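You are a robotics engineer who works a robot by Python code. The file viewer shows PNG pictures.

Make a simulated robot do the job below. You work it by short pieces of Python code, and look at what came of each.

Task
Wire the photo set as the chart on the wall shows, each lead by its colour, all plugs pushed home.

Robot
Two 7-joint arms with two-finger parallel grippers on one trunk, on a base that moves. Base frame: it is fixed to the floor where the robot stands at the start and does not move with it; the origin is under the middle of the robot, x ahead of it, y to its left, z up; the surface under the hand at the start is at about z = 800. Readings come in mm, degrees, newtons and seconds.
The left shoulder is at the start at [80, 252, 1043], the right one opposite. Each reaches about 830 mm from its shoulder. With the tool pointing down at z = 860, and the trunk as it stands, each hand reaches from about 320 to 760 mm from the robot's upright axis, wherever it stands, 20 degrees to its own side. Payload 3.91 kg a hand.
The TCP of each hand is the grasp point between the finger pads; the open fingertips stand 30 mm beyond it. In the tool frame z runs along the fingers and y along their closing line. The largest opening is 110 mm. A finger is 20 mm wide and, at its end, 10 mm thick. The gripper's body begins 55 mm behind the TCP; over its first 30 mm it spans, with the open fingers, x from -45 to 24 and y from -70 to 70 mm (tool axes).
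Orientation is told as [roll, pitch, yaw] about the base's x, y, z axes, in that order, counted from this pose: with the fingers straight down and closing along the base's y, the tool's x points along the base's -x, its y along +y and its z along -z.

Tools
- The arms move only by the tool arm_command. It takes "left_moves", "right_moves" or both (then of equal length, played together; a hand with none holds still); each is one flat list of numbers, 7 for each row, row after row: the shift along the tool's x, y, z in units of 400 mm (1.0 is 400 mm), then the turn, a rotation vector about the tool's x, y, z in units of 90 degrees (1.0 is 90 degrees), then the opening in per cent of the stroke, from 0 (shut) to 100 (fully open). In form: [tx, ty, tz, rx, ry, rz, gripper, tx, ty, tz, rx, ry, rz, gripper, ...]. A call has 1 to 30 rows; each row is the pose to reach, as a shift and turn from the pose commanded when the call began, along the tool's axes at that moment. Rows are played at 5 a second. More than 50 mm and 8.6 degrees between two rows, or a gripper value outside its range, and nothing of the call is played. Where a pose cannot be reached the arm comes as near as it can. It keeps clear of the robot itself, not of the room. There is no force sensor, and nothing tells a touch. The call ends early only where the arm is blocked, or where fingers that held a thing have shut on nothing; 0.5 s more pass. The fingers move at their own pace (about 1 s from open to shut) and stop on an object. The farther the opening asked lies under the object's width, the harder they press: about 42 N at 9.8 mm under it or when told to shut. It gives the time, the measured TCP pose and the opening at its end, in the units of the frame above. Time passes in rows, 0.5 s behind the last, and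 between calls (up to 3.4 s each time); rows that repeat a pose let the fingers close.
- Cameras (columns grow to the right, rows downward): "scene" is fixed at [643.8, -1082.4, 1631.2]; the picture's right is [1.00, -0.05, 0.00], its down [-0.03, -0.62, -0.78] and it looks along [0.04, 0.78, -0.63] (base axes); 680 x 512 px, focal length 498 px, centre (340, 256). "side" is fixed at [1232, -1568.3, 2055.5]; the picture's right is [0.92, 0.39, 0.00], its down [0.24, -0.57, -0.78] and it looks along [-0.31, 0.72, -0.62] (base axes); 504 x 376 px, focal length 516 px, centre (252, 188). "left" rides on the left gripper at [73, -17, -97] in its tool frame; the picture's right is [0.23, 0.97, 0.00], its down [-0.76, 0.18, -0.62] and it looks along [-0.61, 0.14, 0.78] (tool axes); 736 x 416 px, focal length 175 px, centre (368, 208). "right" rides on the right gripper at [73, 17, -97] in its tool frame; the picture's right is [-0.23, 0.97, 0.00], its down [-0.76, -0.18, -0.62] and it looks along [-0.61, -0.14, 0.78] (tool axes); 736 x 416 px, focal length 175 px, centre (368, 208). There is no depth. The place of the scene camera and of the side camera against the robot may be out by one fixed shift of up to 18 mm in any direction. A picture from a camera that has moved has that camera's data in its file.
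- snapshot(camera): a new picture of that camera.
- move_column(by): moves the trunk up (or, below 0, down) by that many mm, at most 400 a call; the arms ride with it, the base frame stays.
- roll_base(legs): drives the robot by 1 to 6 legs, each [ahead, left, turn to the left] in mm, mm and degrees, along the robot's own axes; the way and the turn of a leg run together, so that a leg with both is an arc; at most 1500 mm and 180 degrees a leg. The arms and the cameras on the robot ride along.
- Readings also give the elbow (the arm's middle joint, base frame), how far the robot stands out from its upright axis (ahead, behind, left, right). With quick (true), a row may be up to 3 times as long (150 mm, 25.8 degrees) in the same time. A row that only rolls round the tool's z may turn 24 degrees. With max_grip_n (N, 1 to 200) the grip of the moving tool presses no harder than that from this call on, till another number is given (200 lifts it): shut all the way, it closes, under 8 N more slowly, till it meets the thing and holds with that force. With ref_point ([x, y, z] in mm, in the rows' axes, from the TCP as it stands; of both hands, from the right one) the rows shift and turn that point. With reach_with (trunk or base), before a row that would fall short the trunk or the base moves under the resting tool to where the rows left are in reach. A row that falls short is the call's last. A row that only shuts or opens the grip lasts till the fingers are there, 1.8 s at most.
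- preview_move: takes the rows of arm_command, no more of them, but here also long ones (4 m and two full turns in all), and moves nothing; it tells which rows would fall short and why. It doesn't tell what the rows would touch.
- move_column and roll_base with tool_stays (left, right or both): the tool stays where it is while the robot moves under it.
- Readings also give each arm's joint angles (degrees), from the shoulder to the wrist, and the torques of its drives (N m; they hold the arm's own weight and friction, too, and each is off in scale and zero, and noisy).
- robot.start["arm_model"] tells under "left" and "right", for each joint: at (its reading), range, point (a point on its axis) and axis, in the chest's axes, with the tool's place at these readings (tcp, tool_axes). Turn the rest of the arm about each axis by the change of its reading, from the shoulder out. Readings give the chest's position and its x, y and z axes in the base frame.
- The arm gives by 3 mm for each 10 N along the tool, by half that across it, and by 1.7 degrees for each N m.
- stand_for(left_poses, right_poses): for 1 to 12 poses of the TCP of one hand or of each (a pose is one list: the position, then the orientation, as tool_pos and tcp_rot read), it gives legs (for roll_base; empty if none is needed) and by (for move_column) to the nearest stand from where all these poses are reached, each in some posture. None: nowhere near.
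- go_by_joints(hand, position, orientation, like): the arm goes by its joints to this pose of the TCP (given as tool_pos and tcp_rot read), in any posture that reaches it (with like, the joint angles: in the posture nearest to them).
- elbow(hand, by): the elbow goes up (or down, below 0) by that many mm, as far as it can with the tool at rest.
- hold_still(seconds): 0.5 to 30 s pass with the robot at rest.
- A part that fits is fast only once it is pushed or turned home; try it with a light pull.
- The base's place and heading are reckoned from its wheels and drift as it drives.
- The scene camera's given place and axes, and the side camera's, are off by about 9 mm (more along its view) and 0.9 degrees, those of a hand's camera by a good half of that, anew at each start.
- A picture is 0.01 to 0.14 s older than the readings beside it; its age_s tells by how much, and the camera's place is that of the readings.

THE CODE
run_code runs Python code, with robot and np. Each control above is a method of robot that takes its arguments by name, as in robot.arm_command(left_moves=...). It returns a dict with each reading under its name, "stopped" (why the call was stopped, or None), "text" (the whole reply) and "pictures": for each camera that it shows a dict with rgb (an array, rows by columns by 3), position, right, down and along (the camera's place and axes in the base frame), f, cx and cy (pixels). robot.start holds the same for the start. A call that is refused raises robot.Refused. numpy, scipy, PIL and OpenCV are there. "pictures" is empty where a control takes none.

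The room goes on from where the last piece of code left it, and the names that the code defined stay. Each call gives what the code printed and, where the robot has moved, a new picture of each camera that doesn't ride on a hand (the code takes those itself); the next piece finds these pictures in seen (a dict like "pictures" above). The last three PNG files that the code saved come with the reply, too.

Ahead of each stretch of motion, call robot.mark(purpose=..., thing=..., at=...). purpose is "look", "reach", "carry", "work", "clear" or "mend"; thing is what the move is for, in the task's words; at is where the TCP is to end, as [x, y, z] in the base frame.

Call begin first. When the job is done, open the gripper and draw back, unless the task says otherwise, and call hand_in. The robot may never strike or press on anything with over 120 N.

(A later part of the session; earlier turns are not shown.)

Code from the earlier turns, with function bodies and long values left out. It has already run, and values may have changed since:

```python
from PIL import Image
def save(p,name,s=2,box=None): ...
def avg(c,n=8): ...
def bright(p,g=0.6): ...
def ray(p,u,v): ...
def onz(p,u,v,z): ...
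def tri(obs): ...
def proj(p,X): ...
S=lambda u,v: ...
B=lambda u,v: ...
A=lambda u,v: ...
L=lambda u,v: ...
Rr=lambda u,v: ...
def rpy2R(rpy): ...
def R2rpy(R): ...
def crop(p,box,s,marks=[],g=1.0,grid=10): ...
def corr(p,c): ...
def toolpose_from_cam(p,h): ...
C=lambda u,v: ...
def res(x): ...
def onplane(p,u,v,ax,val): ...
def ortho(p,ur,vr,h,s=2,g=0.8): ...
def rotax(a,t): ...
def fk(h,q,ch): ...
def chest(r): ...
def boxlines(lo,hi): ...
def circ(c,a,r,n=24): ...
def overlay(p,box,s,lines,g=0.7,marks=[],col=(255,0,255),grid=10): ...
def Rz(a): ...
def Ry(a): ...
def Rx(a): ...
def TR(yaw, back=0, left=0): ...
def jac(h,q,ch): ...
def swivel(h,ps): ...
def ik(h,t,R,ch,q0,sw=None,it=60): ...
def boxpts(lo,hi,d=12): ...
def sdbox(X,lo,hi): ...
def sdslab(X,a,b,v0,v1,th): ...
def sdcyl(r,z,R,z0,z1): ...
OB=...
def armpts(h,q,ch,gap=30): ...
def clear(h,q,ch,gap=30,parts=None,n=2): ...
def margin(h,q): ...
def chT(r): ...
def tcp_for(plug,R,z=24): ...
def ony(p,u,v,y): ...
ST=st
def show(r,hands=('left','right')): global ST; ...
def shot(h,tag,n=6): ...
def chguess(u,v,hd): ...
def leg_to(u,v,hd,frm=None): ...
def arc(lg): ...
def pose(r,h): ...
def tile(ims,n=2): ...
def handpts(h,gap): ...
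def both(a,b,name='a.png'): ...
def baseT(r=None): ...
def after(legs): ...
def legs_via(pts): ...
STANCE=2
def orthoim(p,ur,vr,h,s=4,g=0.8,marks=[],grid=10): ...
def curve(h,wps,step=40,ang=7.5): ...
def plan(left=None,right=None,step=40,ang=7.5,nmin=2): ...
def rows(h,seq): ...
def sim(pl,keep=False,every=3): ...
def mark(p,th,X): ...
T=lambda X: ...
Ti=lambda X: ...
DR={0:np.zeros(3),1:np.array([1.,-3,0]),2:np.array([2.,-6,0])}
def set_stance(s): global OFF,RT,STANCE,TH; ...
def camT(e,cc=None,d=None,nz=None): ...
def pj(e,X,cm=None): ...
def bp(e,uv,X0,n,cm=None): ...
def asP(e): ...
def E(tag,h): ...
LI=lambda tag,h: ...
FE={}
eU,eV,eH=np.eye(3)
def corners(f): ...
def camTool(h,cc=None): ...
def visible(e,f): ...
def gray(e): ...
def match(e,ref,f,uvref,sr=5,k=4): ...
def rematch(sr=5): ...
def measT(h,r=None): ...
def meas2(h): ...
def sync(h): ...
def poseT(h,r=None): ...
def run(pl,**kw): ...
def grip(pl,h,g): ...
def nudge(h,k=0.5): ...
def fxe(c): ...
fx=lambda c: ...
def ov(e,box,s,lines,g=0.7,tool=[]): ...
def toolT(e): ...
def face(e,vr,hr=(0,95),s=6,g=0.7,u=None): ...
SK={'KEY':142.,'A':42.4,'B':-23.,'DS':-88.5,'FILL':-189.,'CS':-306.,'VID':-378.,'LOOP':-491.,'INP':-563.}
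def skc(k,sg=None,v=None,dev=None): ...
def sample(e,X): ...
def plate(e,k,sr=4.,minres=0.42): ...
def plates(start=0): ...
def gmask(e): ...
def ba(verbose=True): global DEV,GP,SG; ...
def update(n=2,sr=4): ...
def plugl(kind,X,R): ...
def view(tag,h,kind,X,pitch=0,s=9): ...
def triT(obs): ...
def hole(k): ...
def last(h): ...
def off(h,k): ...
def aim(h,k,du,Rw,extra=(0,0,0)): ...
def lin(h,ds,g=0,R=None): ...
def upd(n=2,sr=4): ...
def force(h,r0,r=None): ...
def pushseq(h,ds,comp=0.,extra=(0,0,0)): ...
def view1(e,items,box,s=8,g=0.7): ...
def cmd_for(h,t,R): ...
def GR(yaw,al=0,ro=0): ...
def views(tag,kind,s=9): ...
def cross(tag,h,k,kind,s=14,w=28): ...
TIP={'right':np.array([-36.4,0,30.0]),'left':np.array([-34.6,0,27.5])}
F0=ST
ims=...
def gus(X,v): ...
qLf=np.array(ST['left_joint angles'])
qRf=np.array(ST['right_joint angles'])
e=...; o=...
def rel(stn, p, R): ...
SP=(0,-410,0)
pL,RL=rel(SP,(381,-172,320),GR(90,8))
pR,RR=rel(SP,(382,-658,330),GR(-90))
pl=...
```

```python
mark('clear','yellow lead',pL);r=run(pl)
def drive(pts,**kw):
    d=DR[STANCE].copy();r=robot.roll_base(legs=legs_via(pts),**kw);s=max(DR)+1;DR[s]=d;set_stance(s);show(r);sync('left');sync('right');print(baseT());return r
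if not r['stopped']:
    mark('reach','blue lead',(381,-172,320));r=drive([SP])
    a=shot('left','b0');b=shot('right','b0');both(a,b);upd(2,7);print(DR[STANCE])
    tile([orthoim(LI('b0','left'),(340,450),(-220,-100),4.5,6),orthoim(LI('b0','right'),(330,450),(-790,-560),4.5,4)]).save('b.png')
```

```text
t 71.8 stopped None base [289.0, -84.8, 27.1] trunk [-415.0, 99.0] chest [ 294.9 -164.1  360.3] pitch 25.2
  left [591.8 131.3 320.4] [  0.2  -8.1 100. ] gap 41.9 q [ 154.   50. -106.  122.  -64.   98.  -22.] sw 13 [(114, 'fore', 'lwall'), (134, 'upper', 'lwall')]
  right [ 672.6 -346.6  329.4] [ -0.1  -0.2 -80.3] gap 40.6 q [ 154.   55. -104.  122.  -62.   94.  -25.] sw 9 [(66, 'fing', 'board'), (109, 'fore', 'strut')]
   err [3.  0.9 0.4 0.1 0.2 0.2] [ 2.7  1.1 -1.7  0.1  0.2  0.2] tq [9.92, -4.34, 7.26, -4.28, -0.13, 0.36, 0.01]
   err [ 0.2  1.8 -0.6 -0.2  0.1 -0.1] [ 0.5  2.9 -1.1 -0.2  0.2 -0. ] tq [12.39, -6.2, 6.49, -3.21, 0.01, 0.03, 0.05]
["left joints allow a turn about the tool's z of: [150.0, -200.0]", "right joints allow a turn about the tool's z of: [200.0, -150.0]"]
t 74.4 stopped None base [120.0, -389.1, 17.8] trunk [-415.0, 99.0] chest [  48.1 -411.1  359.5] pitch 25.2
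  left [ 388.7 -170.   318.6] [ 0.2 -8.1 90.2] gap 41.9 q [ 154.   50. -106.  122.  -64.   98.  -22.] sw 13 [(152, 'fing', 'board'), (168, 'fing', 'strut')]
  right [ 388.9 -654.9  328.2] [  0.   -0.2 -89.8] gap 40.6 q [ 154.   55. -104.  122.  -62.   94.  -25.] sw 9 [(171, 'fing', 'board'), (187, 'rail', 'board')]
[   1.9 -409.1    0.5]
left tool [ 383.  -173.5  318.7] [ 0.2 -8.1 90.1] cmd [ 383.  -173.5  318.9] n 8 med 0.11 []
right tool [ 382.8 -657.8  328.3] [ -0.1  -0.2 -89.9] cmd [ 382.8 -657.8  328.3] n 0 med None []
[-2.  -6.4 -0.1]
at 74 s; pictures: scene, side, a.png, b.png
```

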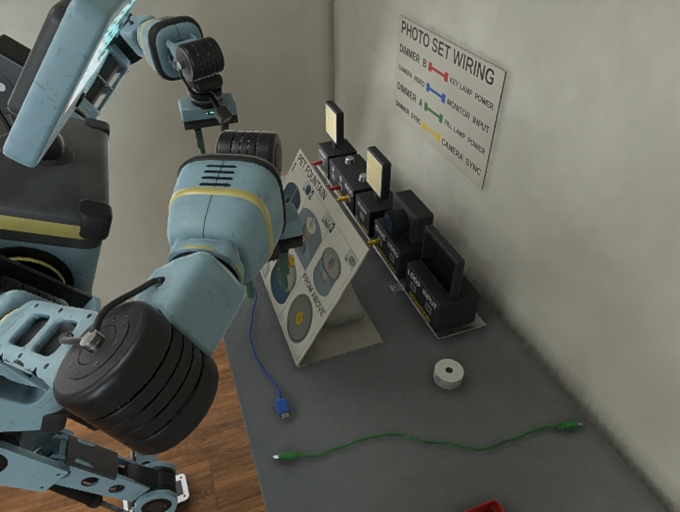

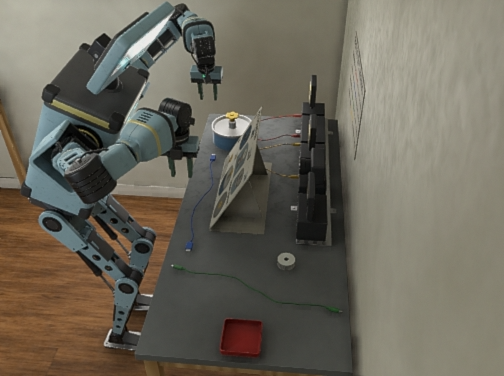

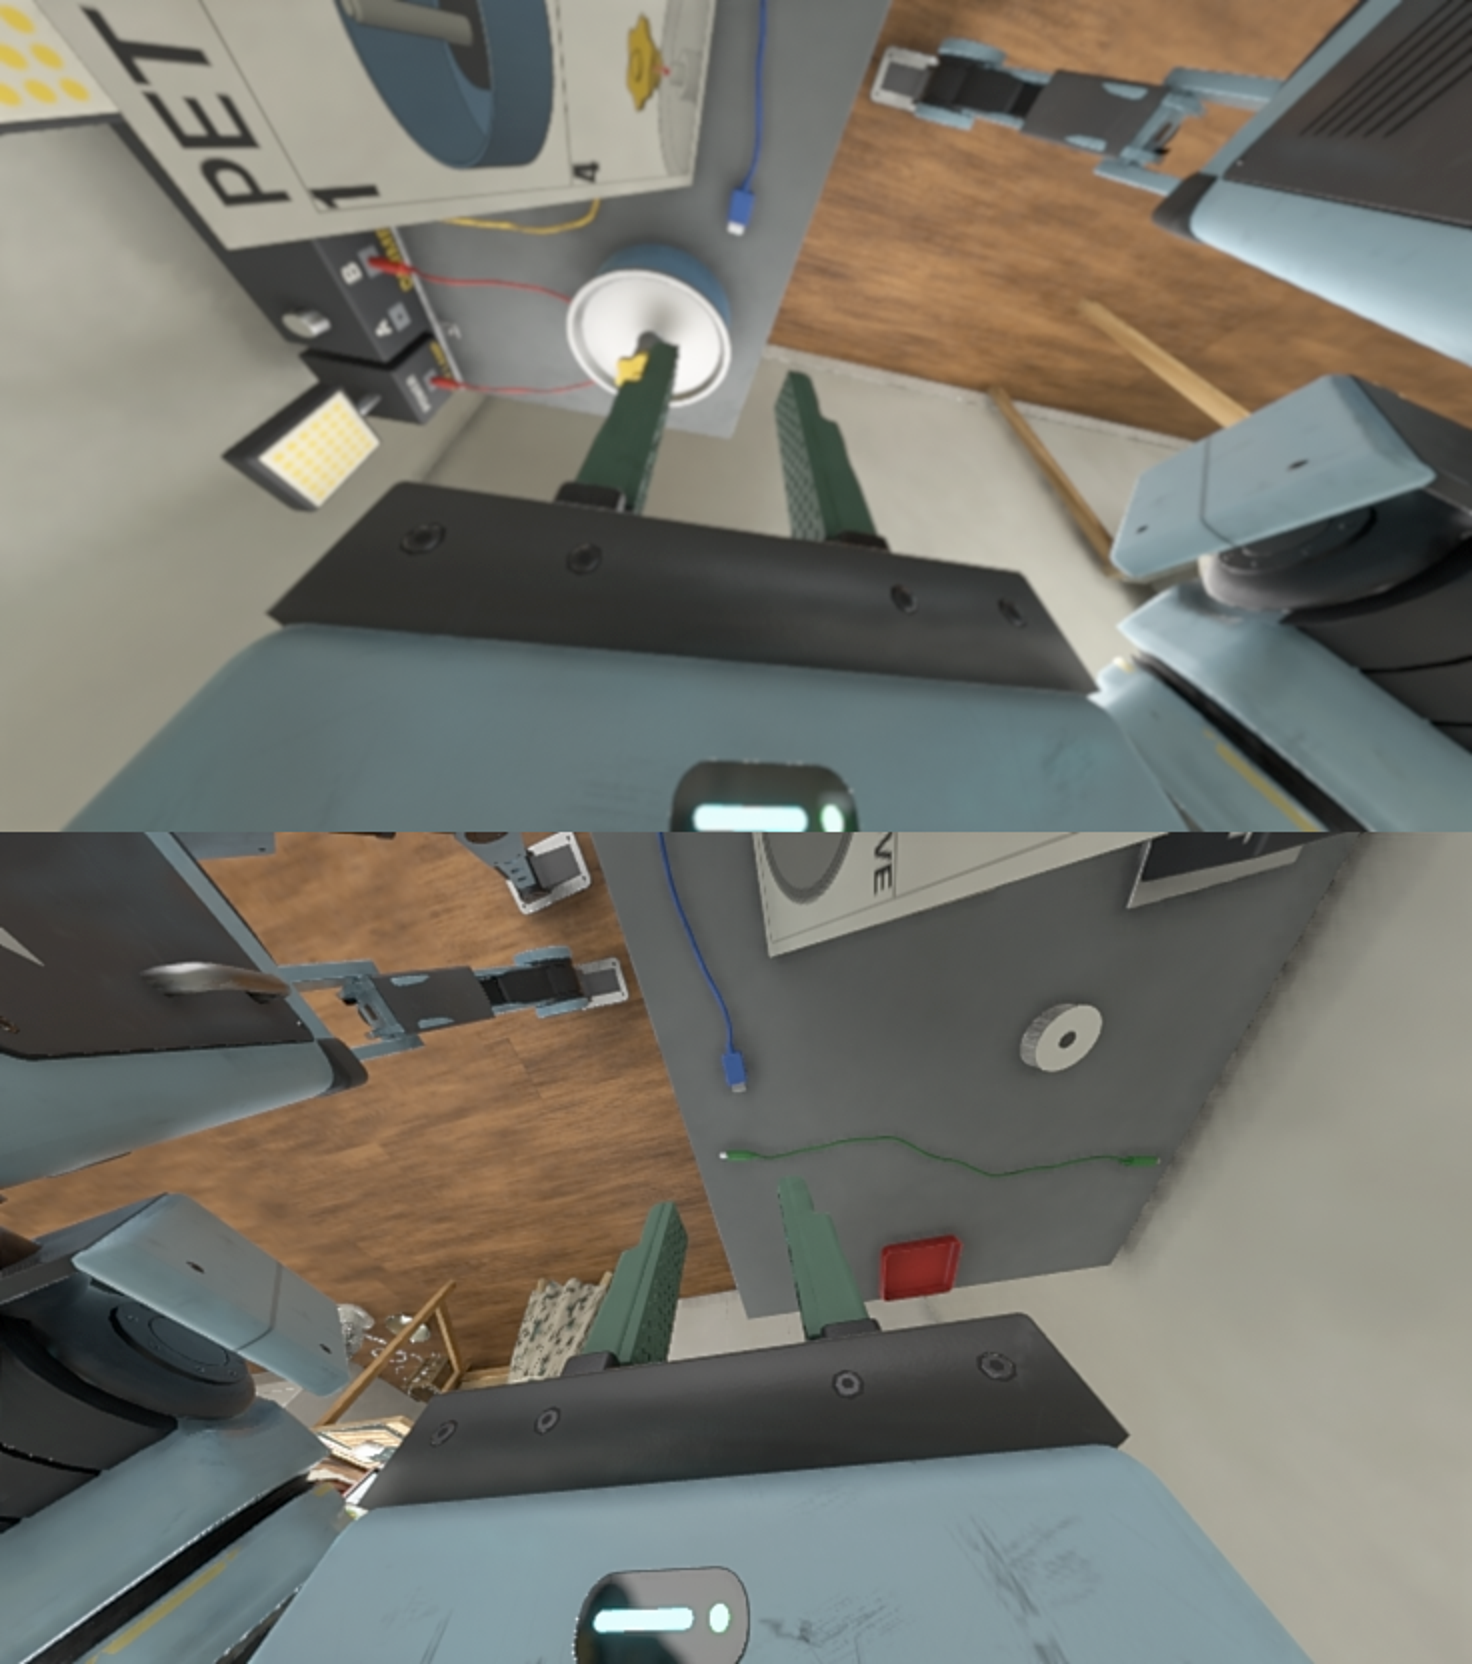

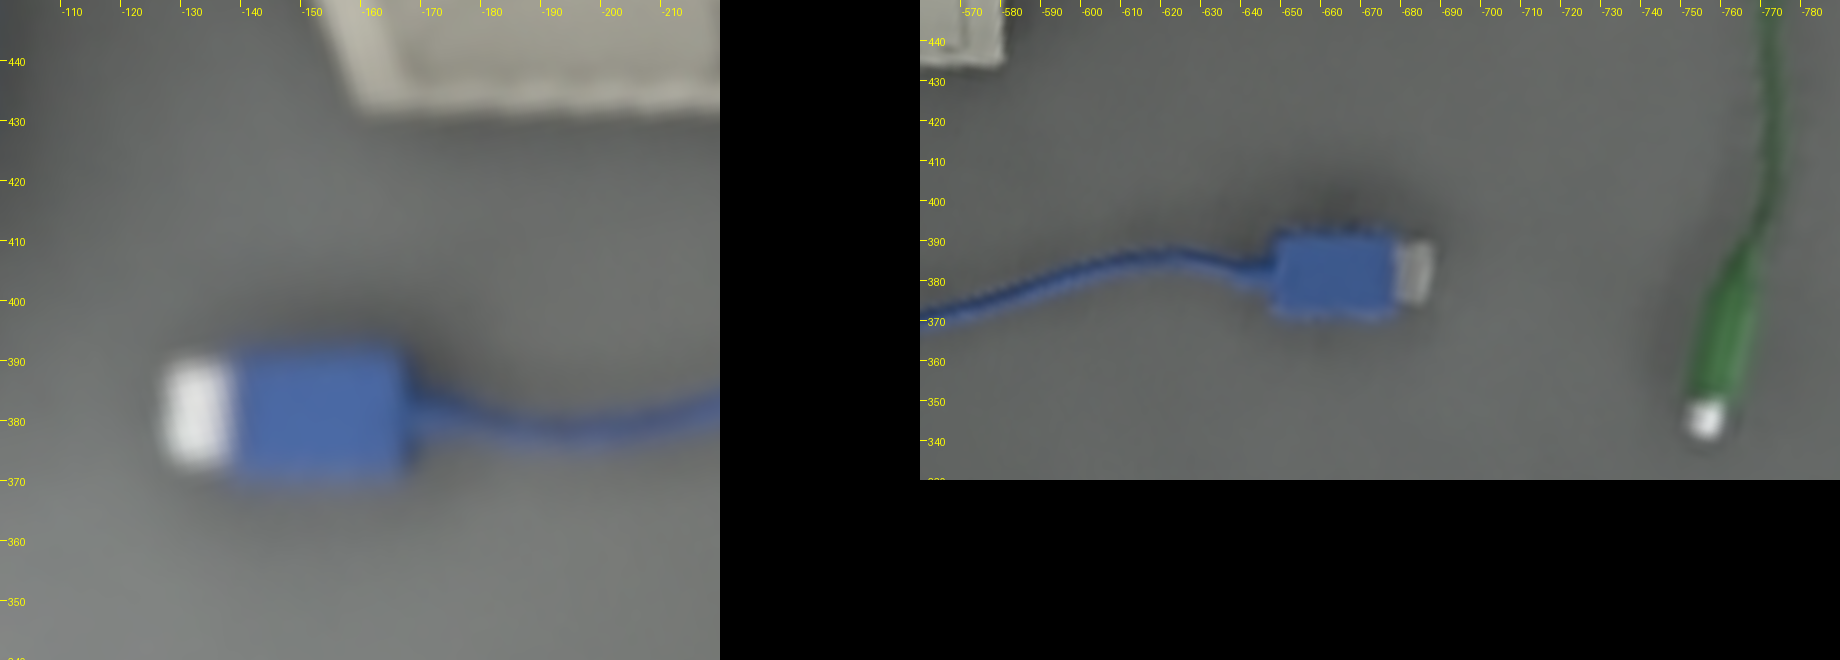

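```python
ls=[circ(np.array([u,-351,128.5]),eU,rr) for u,rr in((736.5,30),(736.5,22),(778,30))]
ims=[]
for k in[('s1','right'),('s2','right'),('ydrag','right'),('fix','scene'),('fix','side')]:
    e=E(*k);c=pj(e,[745,-351,128]).astype(int);ims.append(ov(e,(c[0]-30,c[1]-30,c[0]+30,c[1]+30),10,ls,0.45))
e=E('red_pre','right');ims.append(ov(e,(0,300,100,400),6,ls,0.4))
tile(ims,3).save('a.png')
```

```text
at 74 s; pictures: a.png
```

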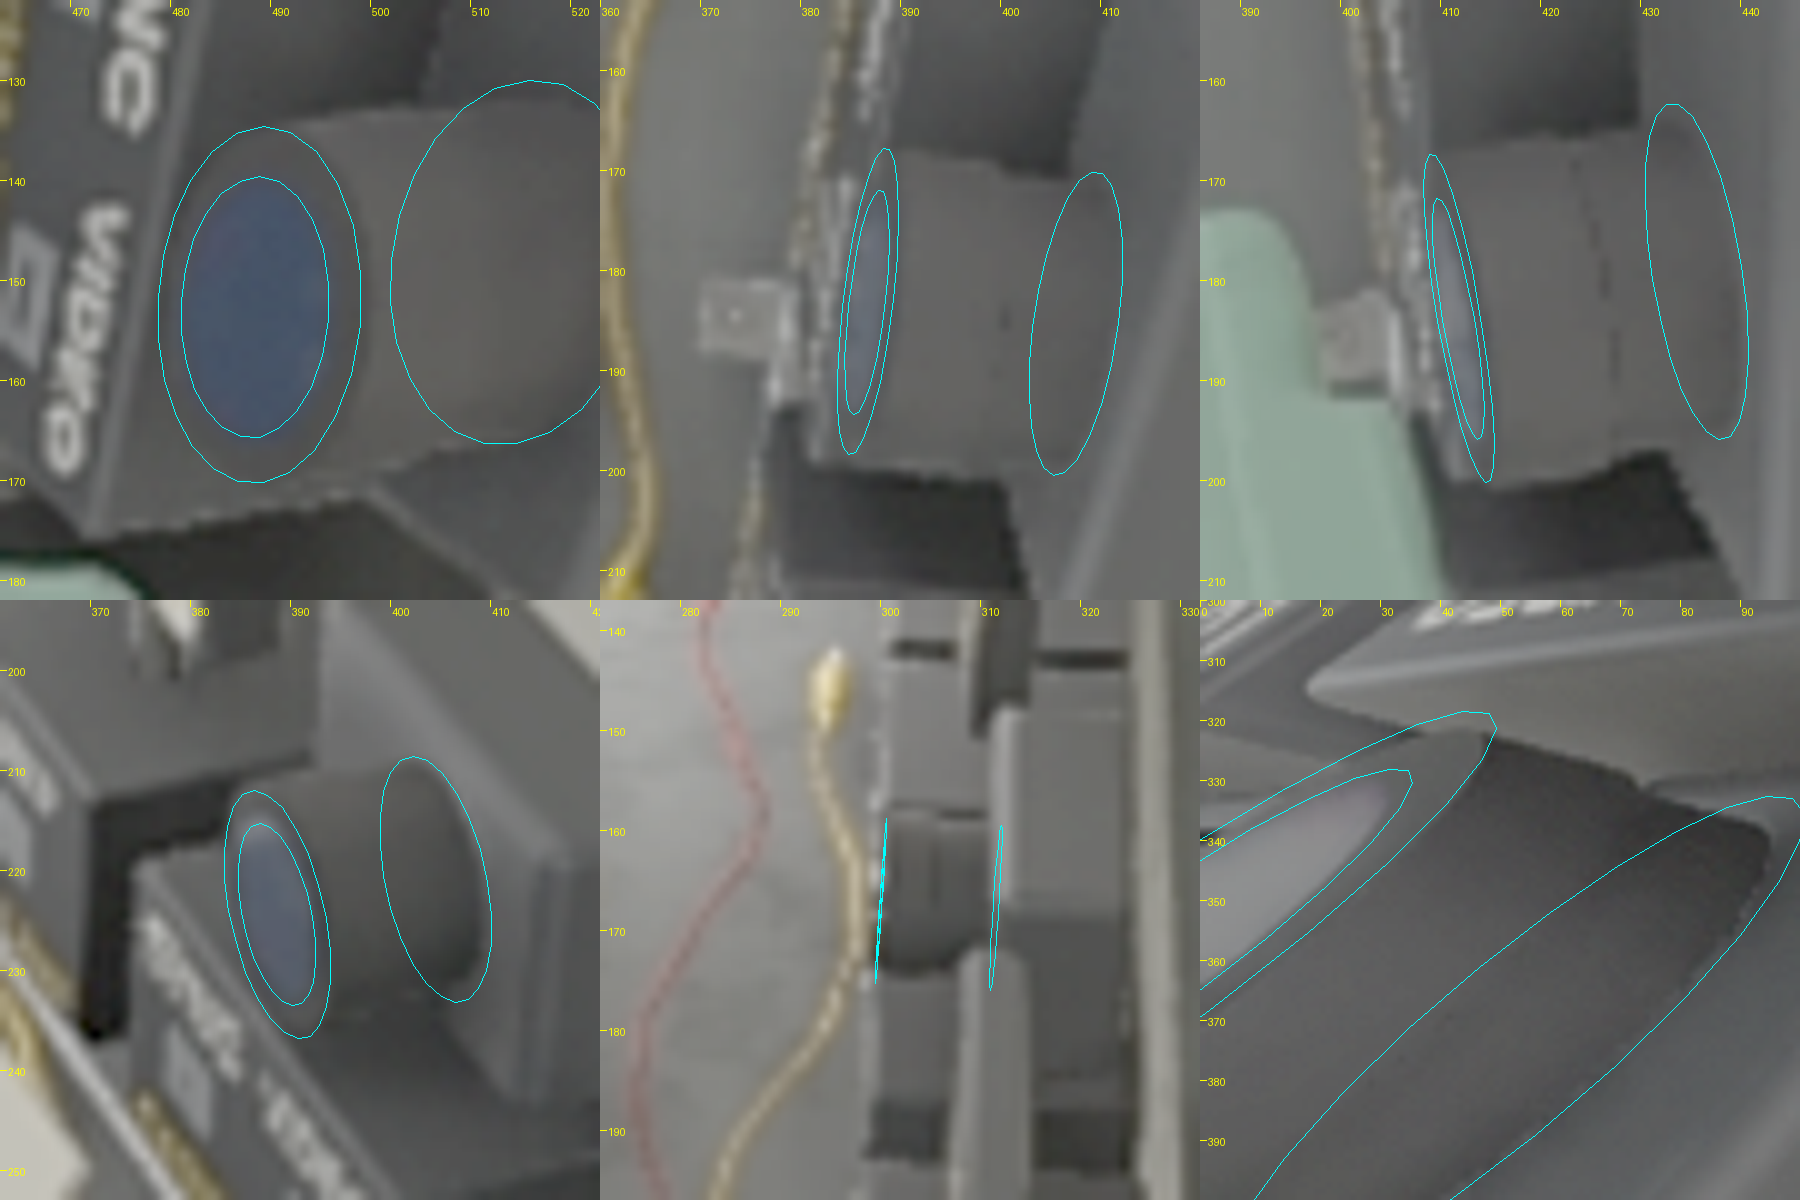

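```python
OB['lens']=lambda X:sdcyl(np.hypot(X[:,1]+351,X[:,2]-128.5),X[:,0],29.5,736.5,780)
RL=GR(90,14);RR=GR(-90,1);gl=tcp_for((381,-165.5,36),RL,27);gr=tcp_for((381.5,-657,36),RR,25)
pl=plan(left=[(gl,RL,38)],right=[(gr,RR,38)]);sim(pl,True,4)
mark('reach','blue lead',gl);r=run(pl);nudge('left');nudge('right')
a=shot('left','b1');b=shot('right','b1');upd();both(a,b)
tile([view1(last('left'),[('hdmi',(381,-138,4.5),TR(90))],(330,130,410,210),10),view1(last('right'),[('hdmi',(381.5,-678.5,4.5),TR(-90))],(330,130,410,210),10)]).save('b.png')
```

```text
left 3 [ 382.  -172.7  190.5] [ 137.   51. -109.  130.  -83.   90.  -14.] m 14 sw 13 [(95, 'fing', 'board'), (101, 'fing', 'bowl')]
left 7 [ 381.  -172.    62.2] [ 118.   47. -114.  127. -104.   85.   -9.] m 17 sw 13 [(31, 'fing', 'board'), (46, 'rail', 'board')]
right 3 [ 382.2 -657.2  194.7] [ 136.   58. -106.  130.  -81.   84.  -20.] m 13 sw 9 [(118, 'fing', 'board'), (128, 'rail', 'board')]
right 7 [ 381.5 -656.6   61. ] [ 113.   57. -107.  128. -103.   77.  -17.] m 16 sw 9 [(71, 'rail', 'board'), (74, 'fing', 'board')]
every row is in reach
t 77.1 stopped None base [122.6, -389.4, 17.1] trunk [-415.0, 99.0] chest [  38.5 -415.3  361.4] pitch 25.1
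  left [ 380.3 -172.    66.1] [ -0.1 -13.8  90. ] gap 38.3 q [ 127.   44. -124.  126. -101.   78.   -8.] sw 21 [(34, 'fing', 'board'), (49, 'rail', 'board')]
  right [ 383.  -654.1   60.6] [  0.1  -0.9 -90. ] gap 37.6 q [ 125.   52. -122.  127. -101.   68.  -15.] sw 18 [(70, 'rail', 'board'), (72, 'fing', 'board')]
   err [-0.7  0.   3.9 -0.2 -0.1 -0. ] [-1.3  0.8  4.5 -0.1  0.   0.1] tq [12.21, -1.04, 7.22, -0.57, -0.09, 0.42, 0.01]
   err [ 1.5  2.5 -0.4  0.1 -0.1 -0. ] [-0.2  3.1 -0.4  0.  -0.2  0.1] tq [13.32, -2.55, 7.12, 0.96, 0.08, -0.04, -0.03]
["left joints allow a turn about the tool's z of: [160.0, -180.0]", "right joints allow a turn about the tool's z of: [190.0, -160.0]"]
left tool [ 380.7 -172.9   66.2] [ -0.1 -13.8  90.1] cmd [ 380.9 -172.6   64.3] n 2 med 0.08 []
right tool [ 383.  -654.5   60.6] [  0.2  -0.9 -89.9] cmd [ 382.7 -655.9   60.8] n 0 med None []
at 77 s; pictures: scene, side, a.png, b.png
```

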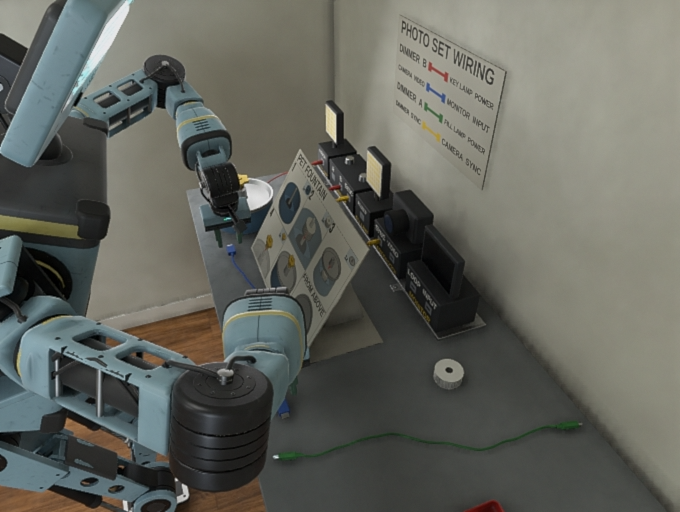

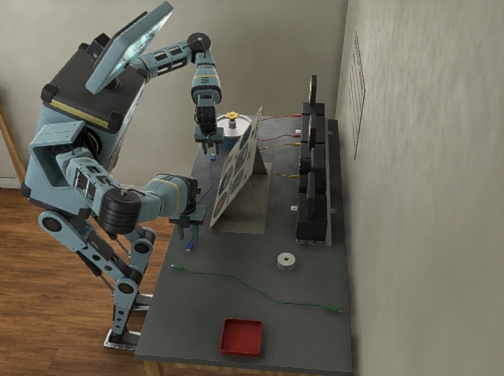

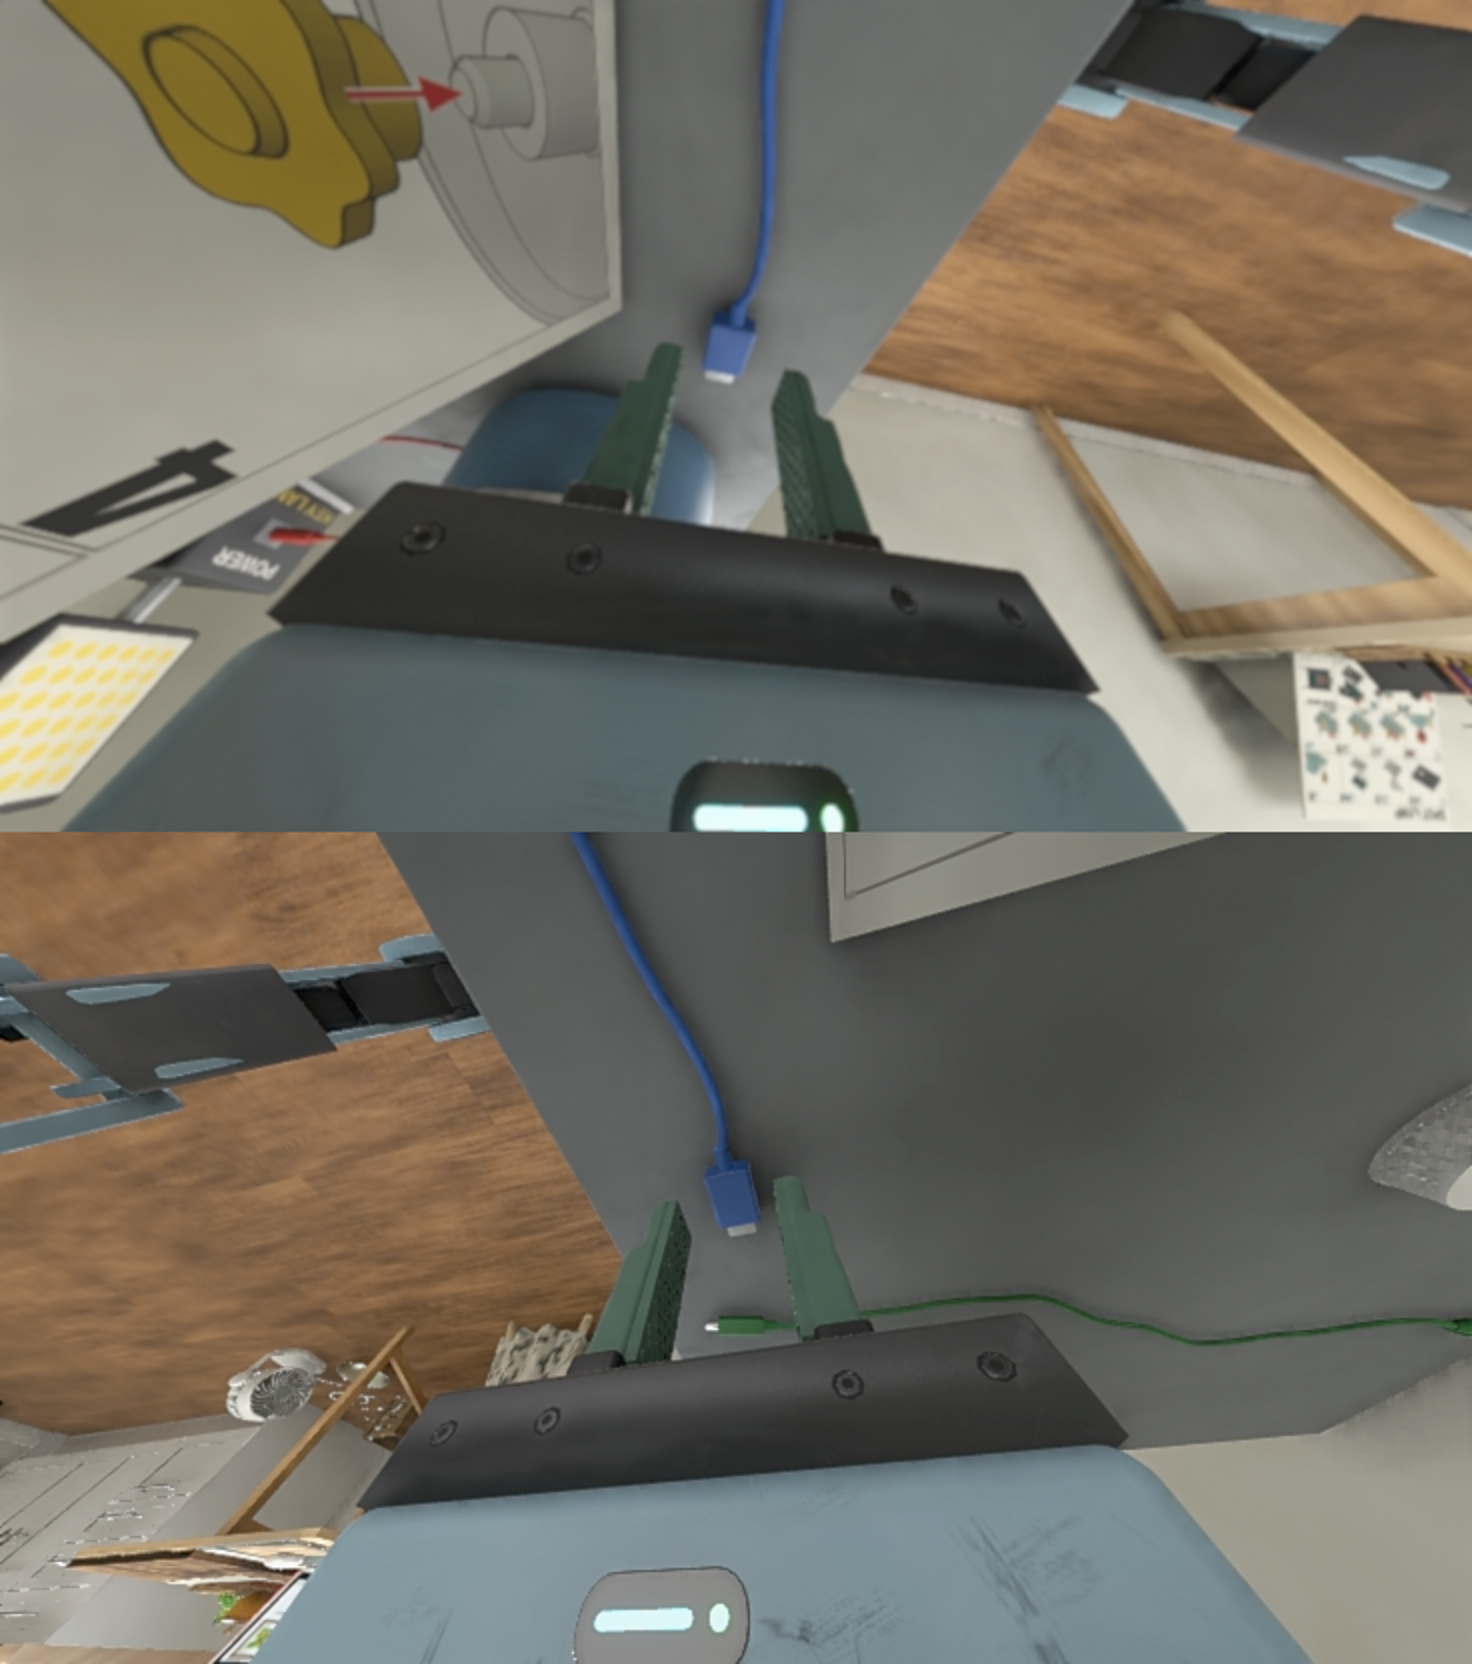

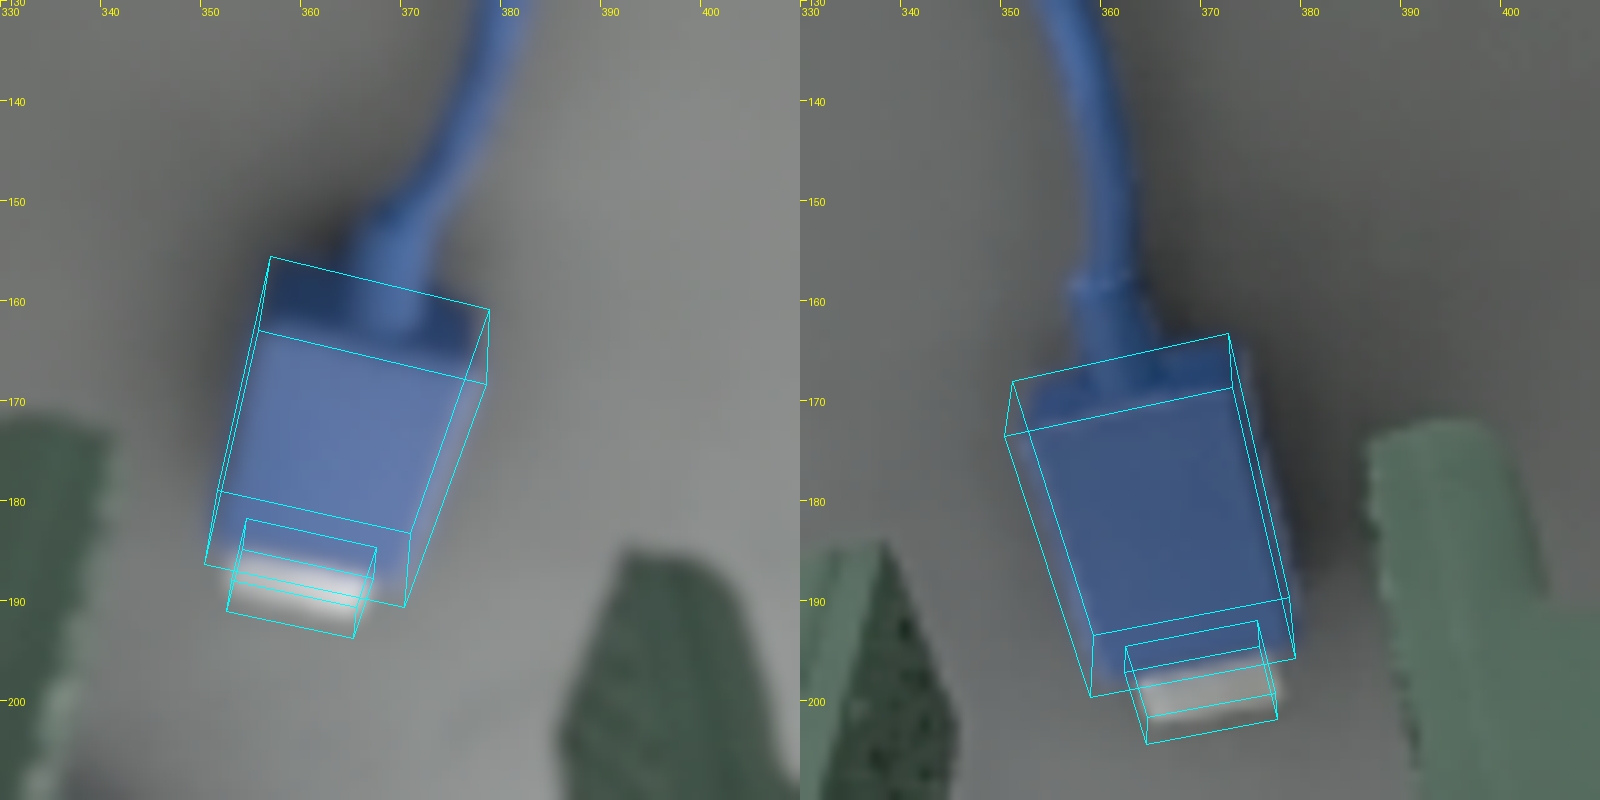

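```python
HW,HT,HL,HP=20.5,10,30,9
gl,Rl=cmd_for('left',tcp_for((381.5,-166.5,4),RL,27.0),RL);gr,Rr_=cmd_for('right',tcp_for((382.5,-655.8,4),RR,25.1),RR)
pl=plan(left=[(gl,Rl,33,13)],right=[(gr,Rr_,33,13)]);grip(pl,['left','right'],0)
F0=ST;mark('reach','blue lead',gl);r=run(pl);print(force('left',F0),force('right',F0))
a=shot('left','b2');b=shot('right','b2');upd()
FR={}
for h,X in(('left',(381.5,-139.2,4)),('right',(382.5,-677.3,4))):
    t,R=toolT(last(h));FR[h]=R.T@(np.array(X)-t);print(h,FR[h]);FR[h][1]=0
PIT={'left':14,'right':1}
tile([ov(last(h),(325,155,405,235),10,[],tool=plugl('hdmi',FR[h],Ry(PIT[h]))) for h in FR]).save('a.png')
```

```text
t 78.8 stopped None base [122.7, -389.4, 17.1] trunk [-415.0, 99.0] chest [  38.9 -416.7  361.5] pitch 25.0
  left [ 380.5 -174.2   29. ] [ -0.1 -13.9  90. ] gap 19.9 q [ 122.   42. -125.  123. -106.   76.   -6.] sw 22 [(29, 'fing', 'board'), (30, 'rail', 'board')]
  right [ 379.5 -656.4   30.5] [  0.1  -0.9 -89.9] gap 19.9 q [ 121.   51. -123.  125. -105.   65.  -14.] sw 19 [(62, 'rail', 'board'), (73, 'fing', 'board')]
   err [-1.2 -1.4  0.7 -0.2 -0.1 -0. ] [-0.4 -1.6  1.7 -0.  -0.1  0. ] tq [9.74, -0.56, 4.57, -0.16, -0.11, 0.16, 0.03]
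   err [-2.7  0.4  1.2  0.1 -0.2  0.1] [-2.2 -0.6  2.3  0.  -0.3  0.2] tq [14.0, -0.7, 6.76, 1.28, 0.09, 0.0, -0.01]
["left joints allow a turn about the tool's z of: [170.0, -180.0]", "right joints allow a turn about the tool's z of: [190.0, -160.0]"]
[-0.2  1.2 -8.4] [-0.3 -0.4  0.6]
left tool [ 380.9 -174.3   29.5] [ -0.1 -14.   90. ] cmd [ 381.7 -172.8   28.3] n 0 med None []
right tool [ 379.7 -656.8   31.1] [  0.2  -1.  -89.9] cmd [ 382.1 -656.7   29.3] n 0 med None []
left [-27.9  -0.5  33.2]
right [-20.    2.7  27.4]
at 79 s; pictures: scene, side, a.png
```

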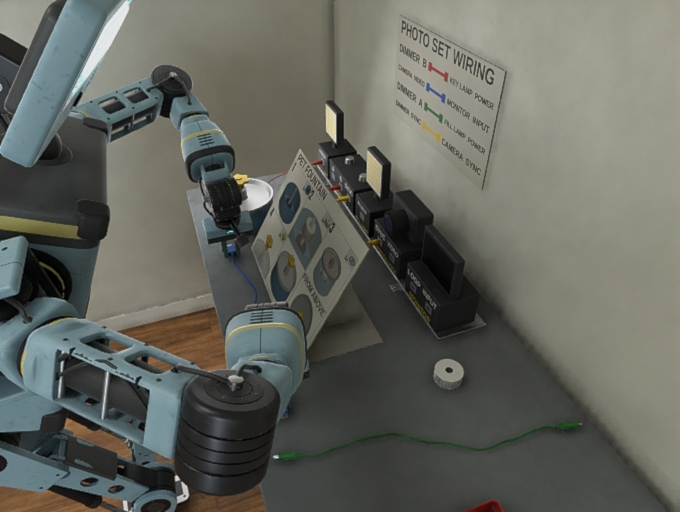

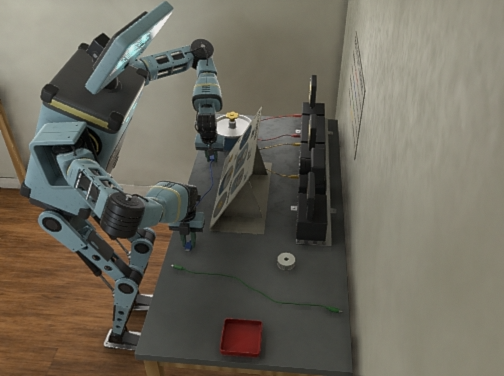

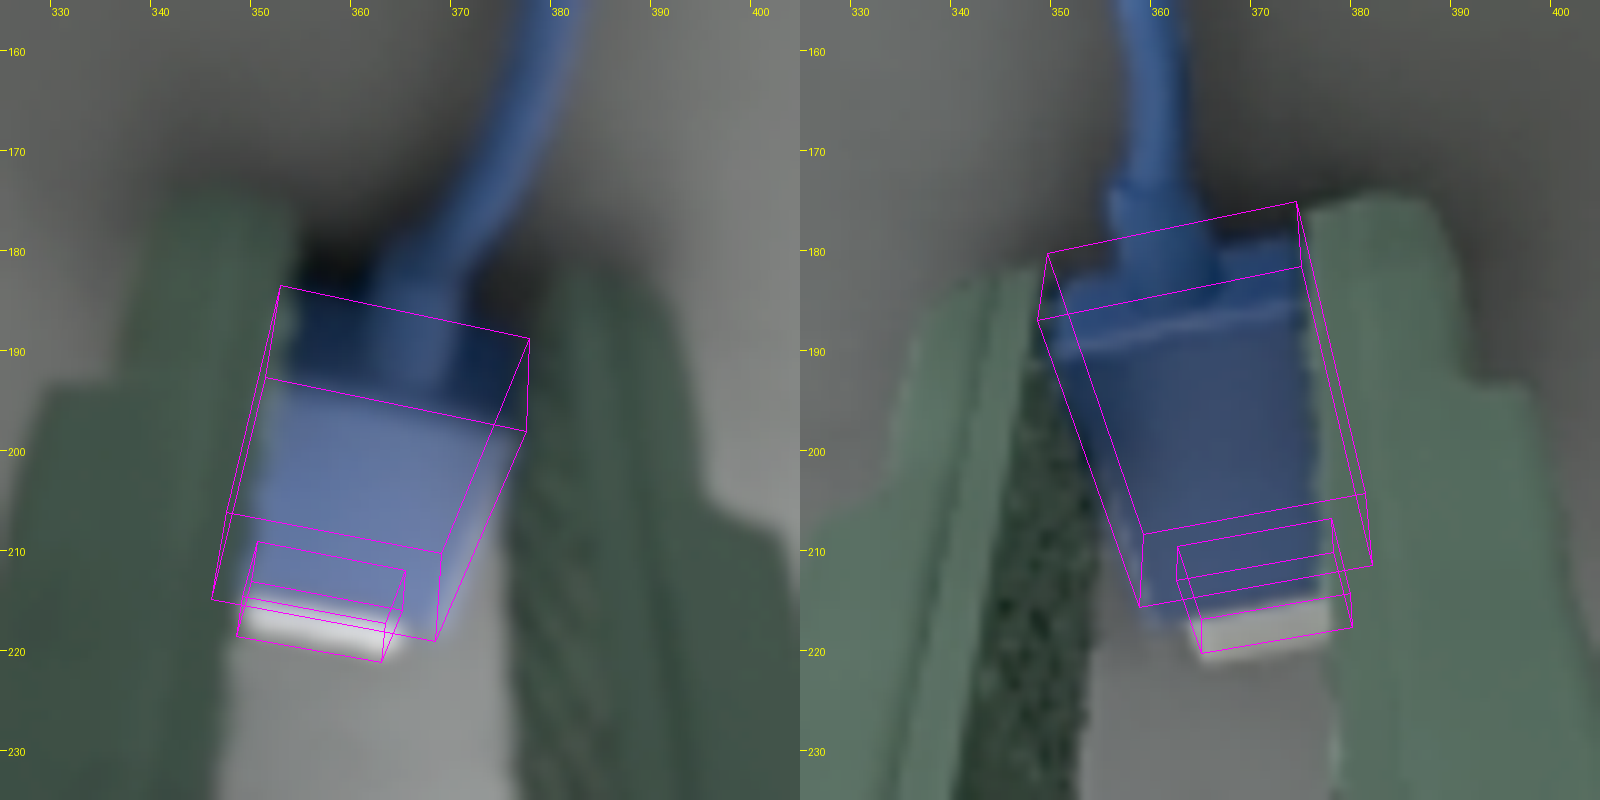

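```python
import inspect
FR['right']=np.array([-21.7,0,26.3])
for h in('left','right'): TIP[h]=FR[h]+Ry(PIT[h])@[-HP,0,0]
print(TIP)
for h in('left','right'): print(h,poseT(h)[0],R2rpy(poseT(h)[1]),measT(h)[0],ST[h+'_joint angles'])
print(baseT())
a=robot.snapshot(camera='scene')['pictures']['scene'];b=robot.snapshot(camera='side')['pictures']['side']
Image.fromarray(a['rgb']).resize((1360,1024),Image.LANCZOS).save('a.png')
Image.fromarray(b['rgb']).resize((1260,940),Image.LANCZOS).save('b.png')
```

```text
{'right': array([-30.7,   0. ,  26.5]), 'left': array([-36.6,   0. ,  35.4])}
left [ 381.7 -172.8   28.3] [  0.  -14.1  90. ] [ 380.5 -174.2   29. ] [121.7, 42.2, -125.4, 123.4, -105.6, 75.6, -6.3]
right [ 382.1 -656.7   29.3] [ -0.1  -1.  -90. ] [ 379.4 -656.4   30.5] [120.7, 51.4, -123.3, 125.2, -105.0, 65.4, -13.8]
[  -0.5 -414.1   -0.3]
at 79 s; pictures: a.png, b.png
```

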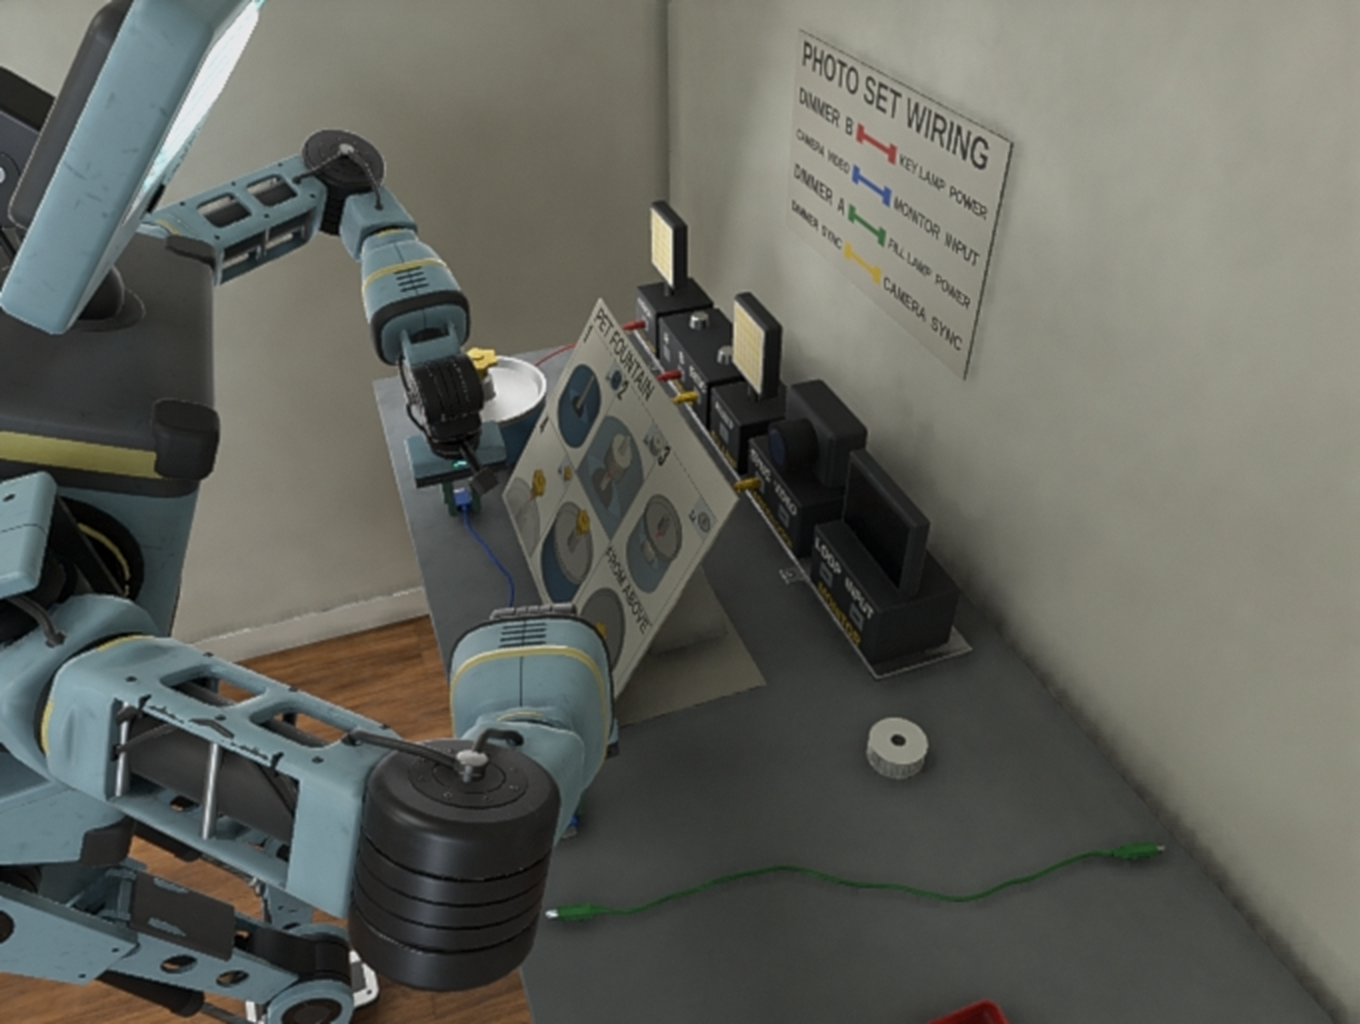

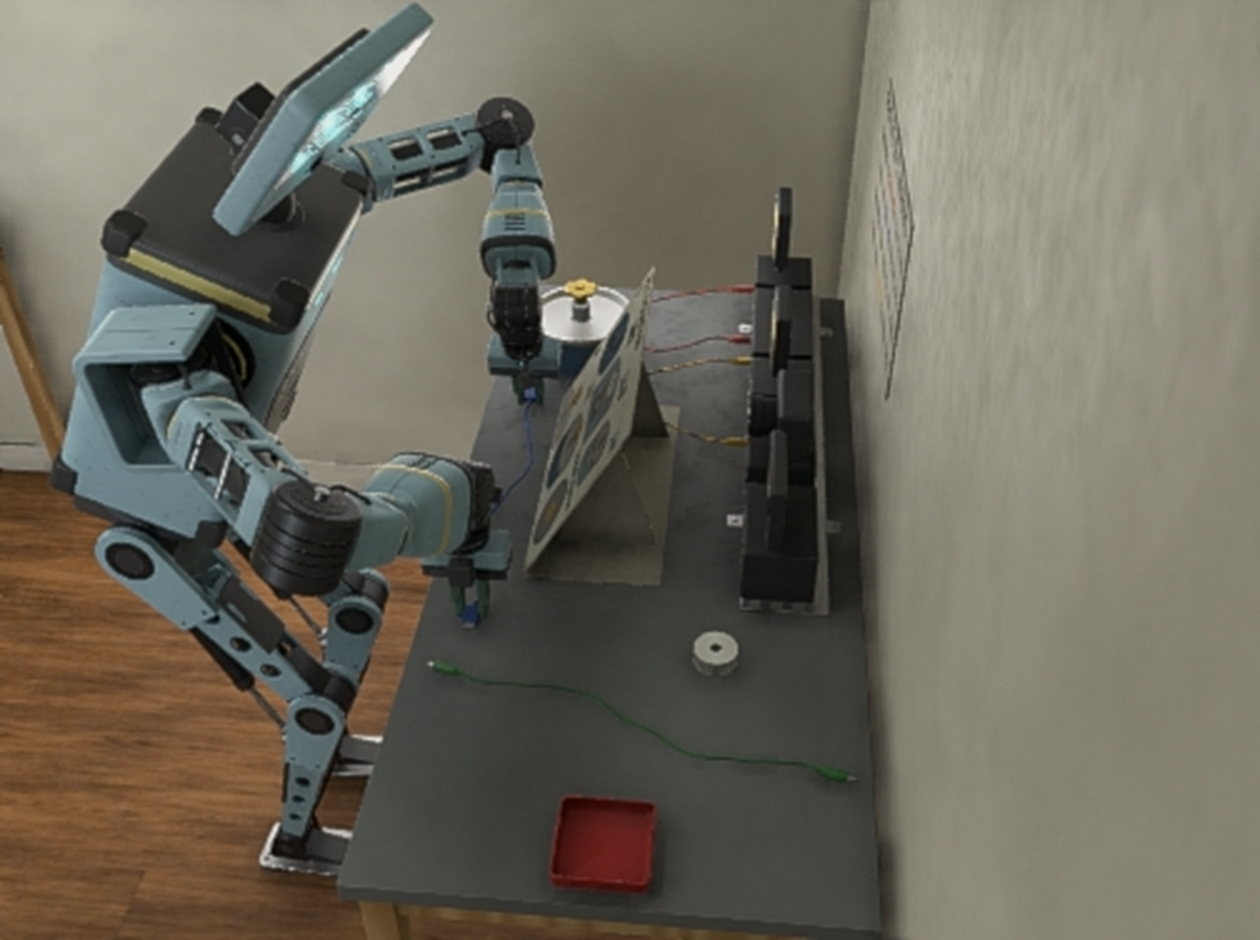

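```python
for h in('left','right'): nudge(h,0.5)
pl=plan(left=[((381,-173.5,75),GR(90,14),0),((388,-170,220),GR(90,14),0),((400,-166,372),GR(88,14),0)],
        right=[((381,-657,75),GR(-90,1),0),((388,-658,220),GR(-90,6),0),((400,-660,368),GR(-88,12),0)],step=44)
print(len(pl['left']));sim(pl,True,2)
```

```text
9
left 1 [ 381.2 -173.4   93.3] [ 131.   44. -124.  128.  -97.   79.   -9.] m 16 sw 22 [(58, 'fing', 'board'), (60, 'fing', 'bowl')]
left 3 [ 385.4 -171.2  179.2] [ 144.   46. -122.  128.  -83.   84.  -14.] m 15 sw 22 [(92, 'fing', 'bowl'), (98, 'fing', 'board')]
left 5 [ 391.  -168.9  264.9] [ 155.   46. -119.  125.  -71.   91.  -21.] m 14 sw 22 [(137, 'fing', 'board'), (141, 'rail', 'board')]
left 7 [ 398.  -166.6  350.6] [ 164.   45. -116.  116.  -62.   98.  -29.] m 5 sw 22 [(174, 'fing', 'board'), (186, 'rail', 'board')]
left 8 [ 400. -166.  372.] [ 166.   44. -115.  114.  -60.  101.  -31.] m 4 sw 22 [(183, 'fing', 'board'), (195, 'rail', 'strut')]
right 1 [ 381.2 -657.1   93.6] [ 132.   52. -123.  129.  -95.   70.  -16.] m 15 sw 19 [(83, 'rail', 'board'), (90, 'fing', 'board')]
right 3 [ 385.3 -657.7  178.2] [ 145.   52. -121.  129.  -82.   78.  -18.] m 14 sw 19 [(115, 'rail', 'board'), (120, 'fing', 'board')]
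right 5 [ 390.9 -658.5  262.6] [ 154.   49. -117.  125.  -70.   87.  -23.] m 15 sw 19 [(149, 'rail', 'board'), (154, 'fing', 'board')]
right 7 [ 398.  -659.7  346.9] [ 161.   46. -112.  117.  -62.   98.  -28.] m 8 sw 19 [(188, 'fing', 'board'), (190, 'rail', 'board')]
right 8 [ 400. -660.  368.] [ 163.   45. -111.  114.  -61.  101.  -29.] m 7 sw 19 [(197, 'fing', 'board'), (204, 'rail', 'board')]
every row is in reach
at 79 s; pictures: scene, side
```

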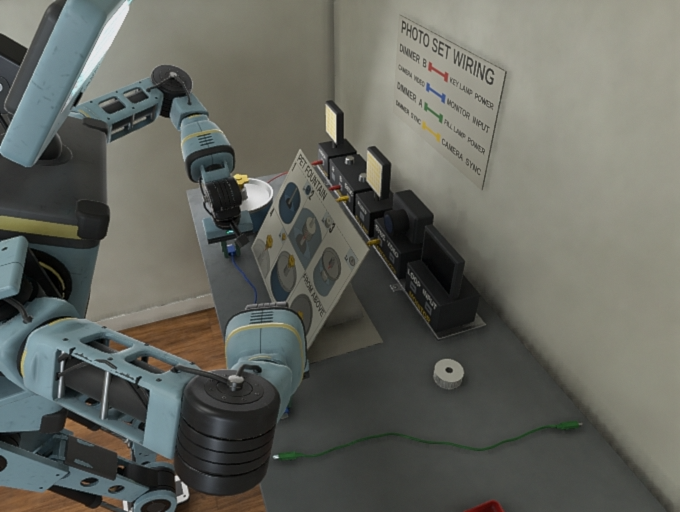

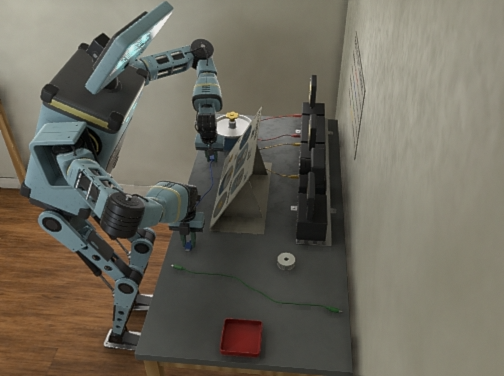

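```python
pl=plan(left=[((381,-173.5,75),GR(90,14),0),((388,-174,220),GR(90,14),0),((400,-174,365),GR(88,14),0)],
        right=[((381,-656.5,75),GR(-90,1),0),((388,-656,220),GR(-90,5),0),((400,-655,360),GR(-88,9),0)],step=44)
mark('carry','blue lead',(400,-655,360))
r=run(pl)
a=shot('left','bl_up');b=shot('right','bl_up');both(a,b)
```

```text
t 81.1 stopped None base [122.6, -389.4, 17.1] trunk [-415.0, 99.0] chest [  40.7 -415.8  360.7] pitch 25.2
  left [ 399.3 -175.5  361.4] [  0.3 -14.1  87.9] gap 19.9 q [ 156.   45. -104.  115.  -64.  106.  -26.] sw 15 [(175, 'fing', 'board'), (188, 'rail', 'strut')]
  right [ 402.  -658.4  355. ] [ -0.3  -8.8 -88.2] gap 19.9 q [ 156.   48. -105.  115.  -62.  102.  -27.] sw 13 [(185, 'fing', 'board'), (194, 'rail', 'board')]
   err [-0.7 -1.5 -3.6  0.1  0.3  0. ] [-0.9 -1.4 -4.1  0.2  0.2  0. ] tq [10.66, -3.87, 7.15, -4.15, -0.31, 0.36, 0.07]
   err [ 2.  -3.4 -5.   0.2  0.3 -0.2] [-0.  -3.1 -3.7  0.1  0.3 -0.1] tq [13.14, -5.03, 6.97, -3.53, 0.1, 0.18, -0.03]
["left joints allow a turn about the tool's z of: [150.0, -200.0]", "right joints allow a turn about the tool's z of: [200.0, -150.0]"]
at 81 s; pictures: scene, side, a.png
```

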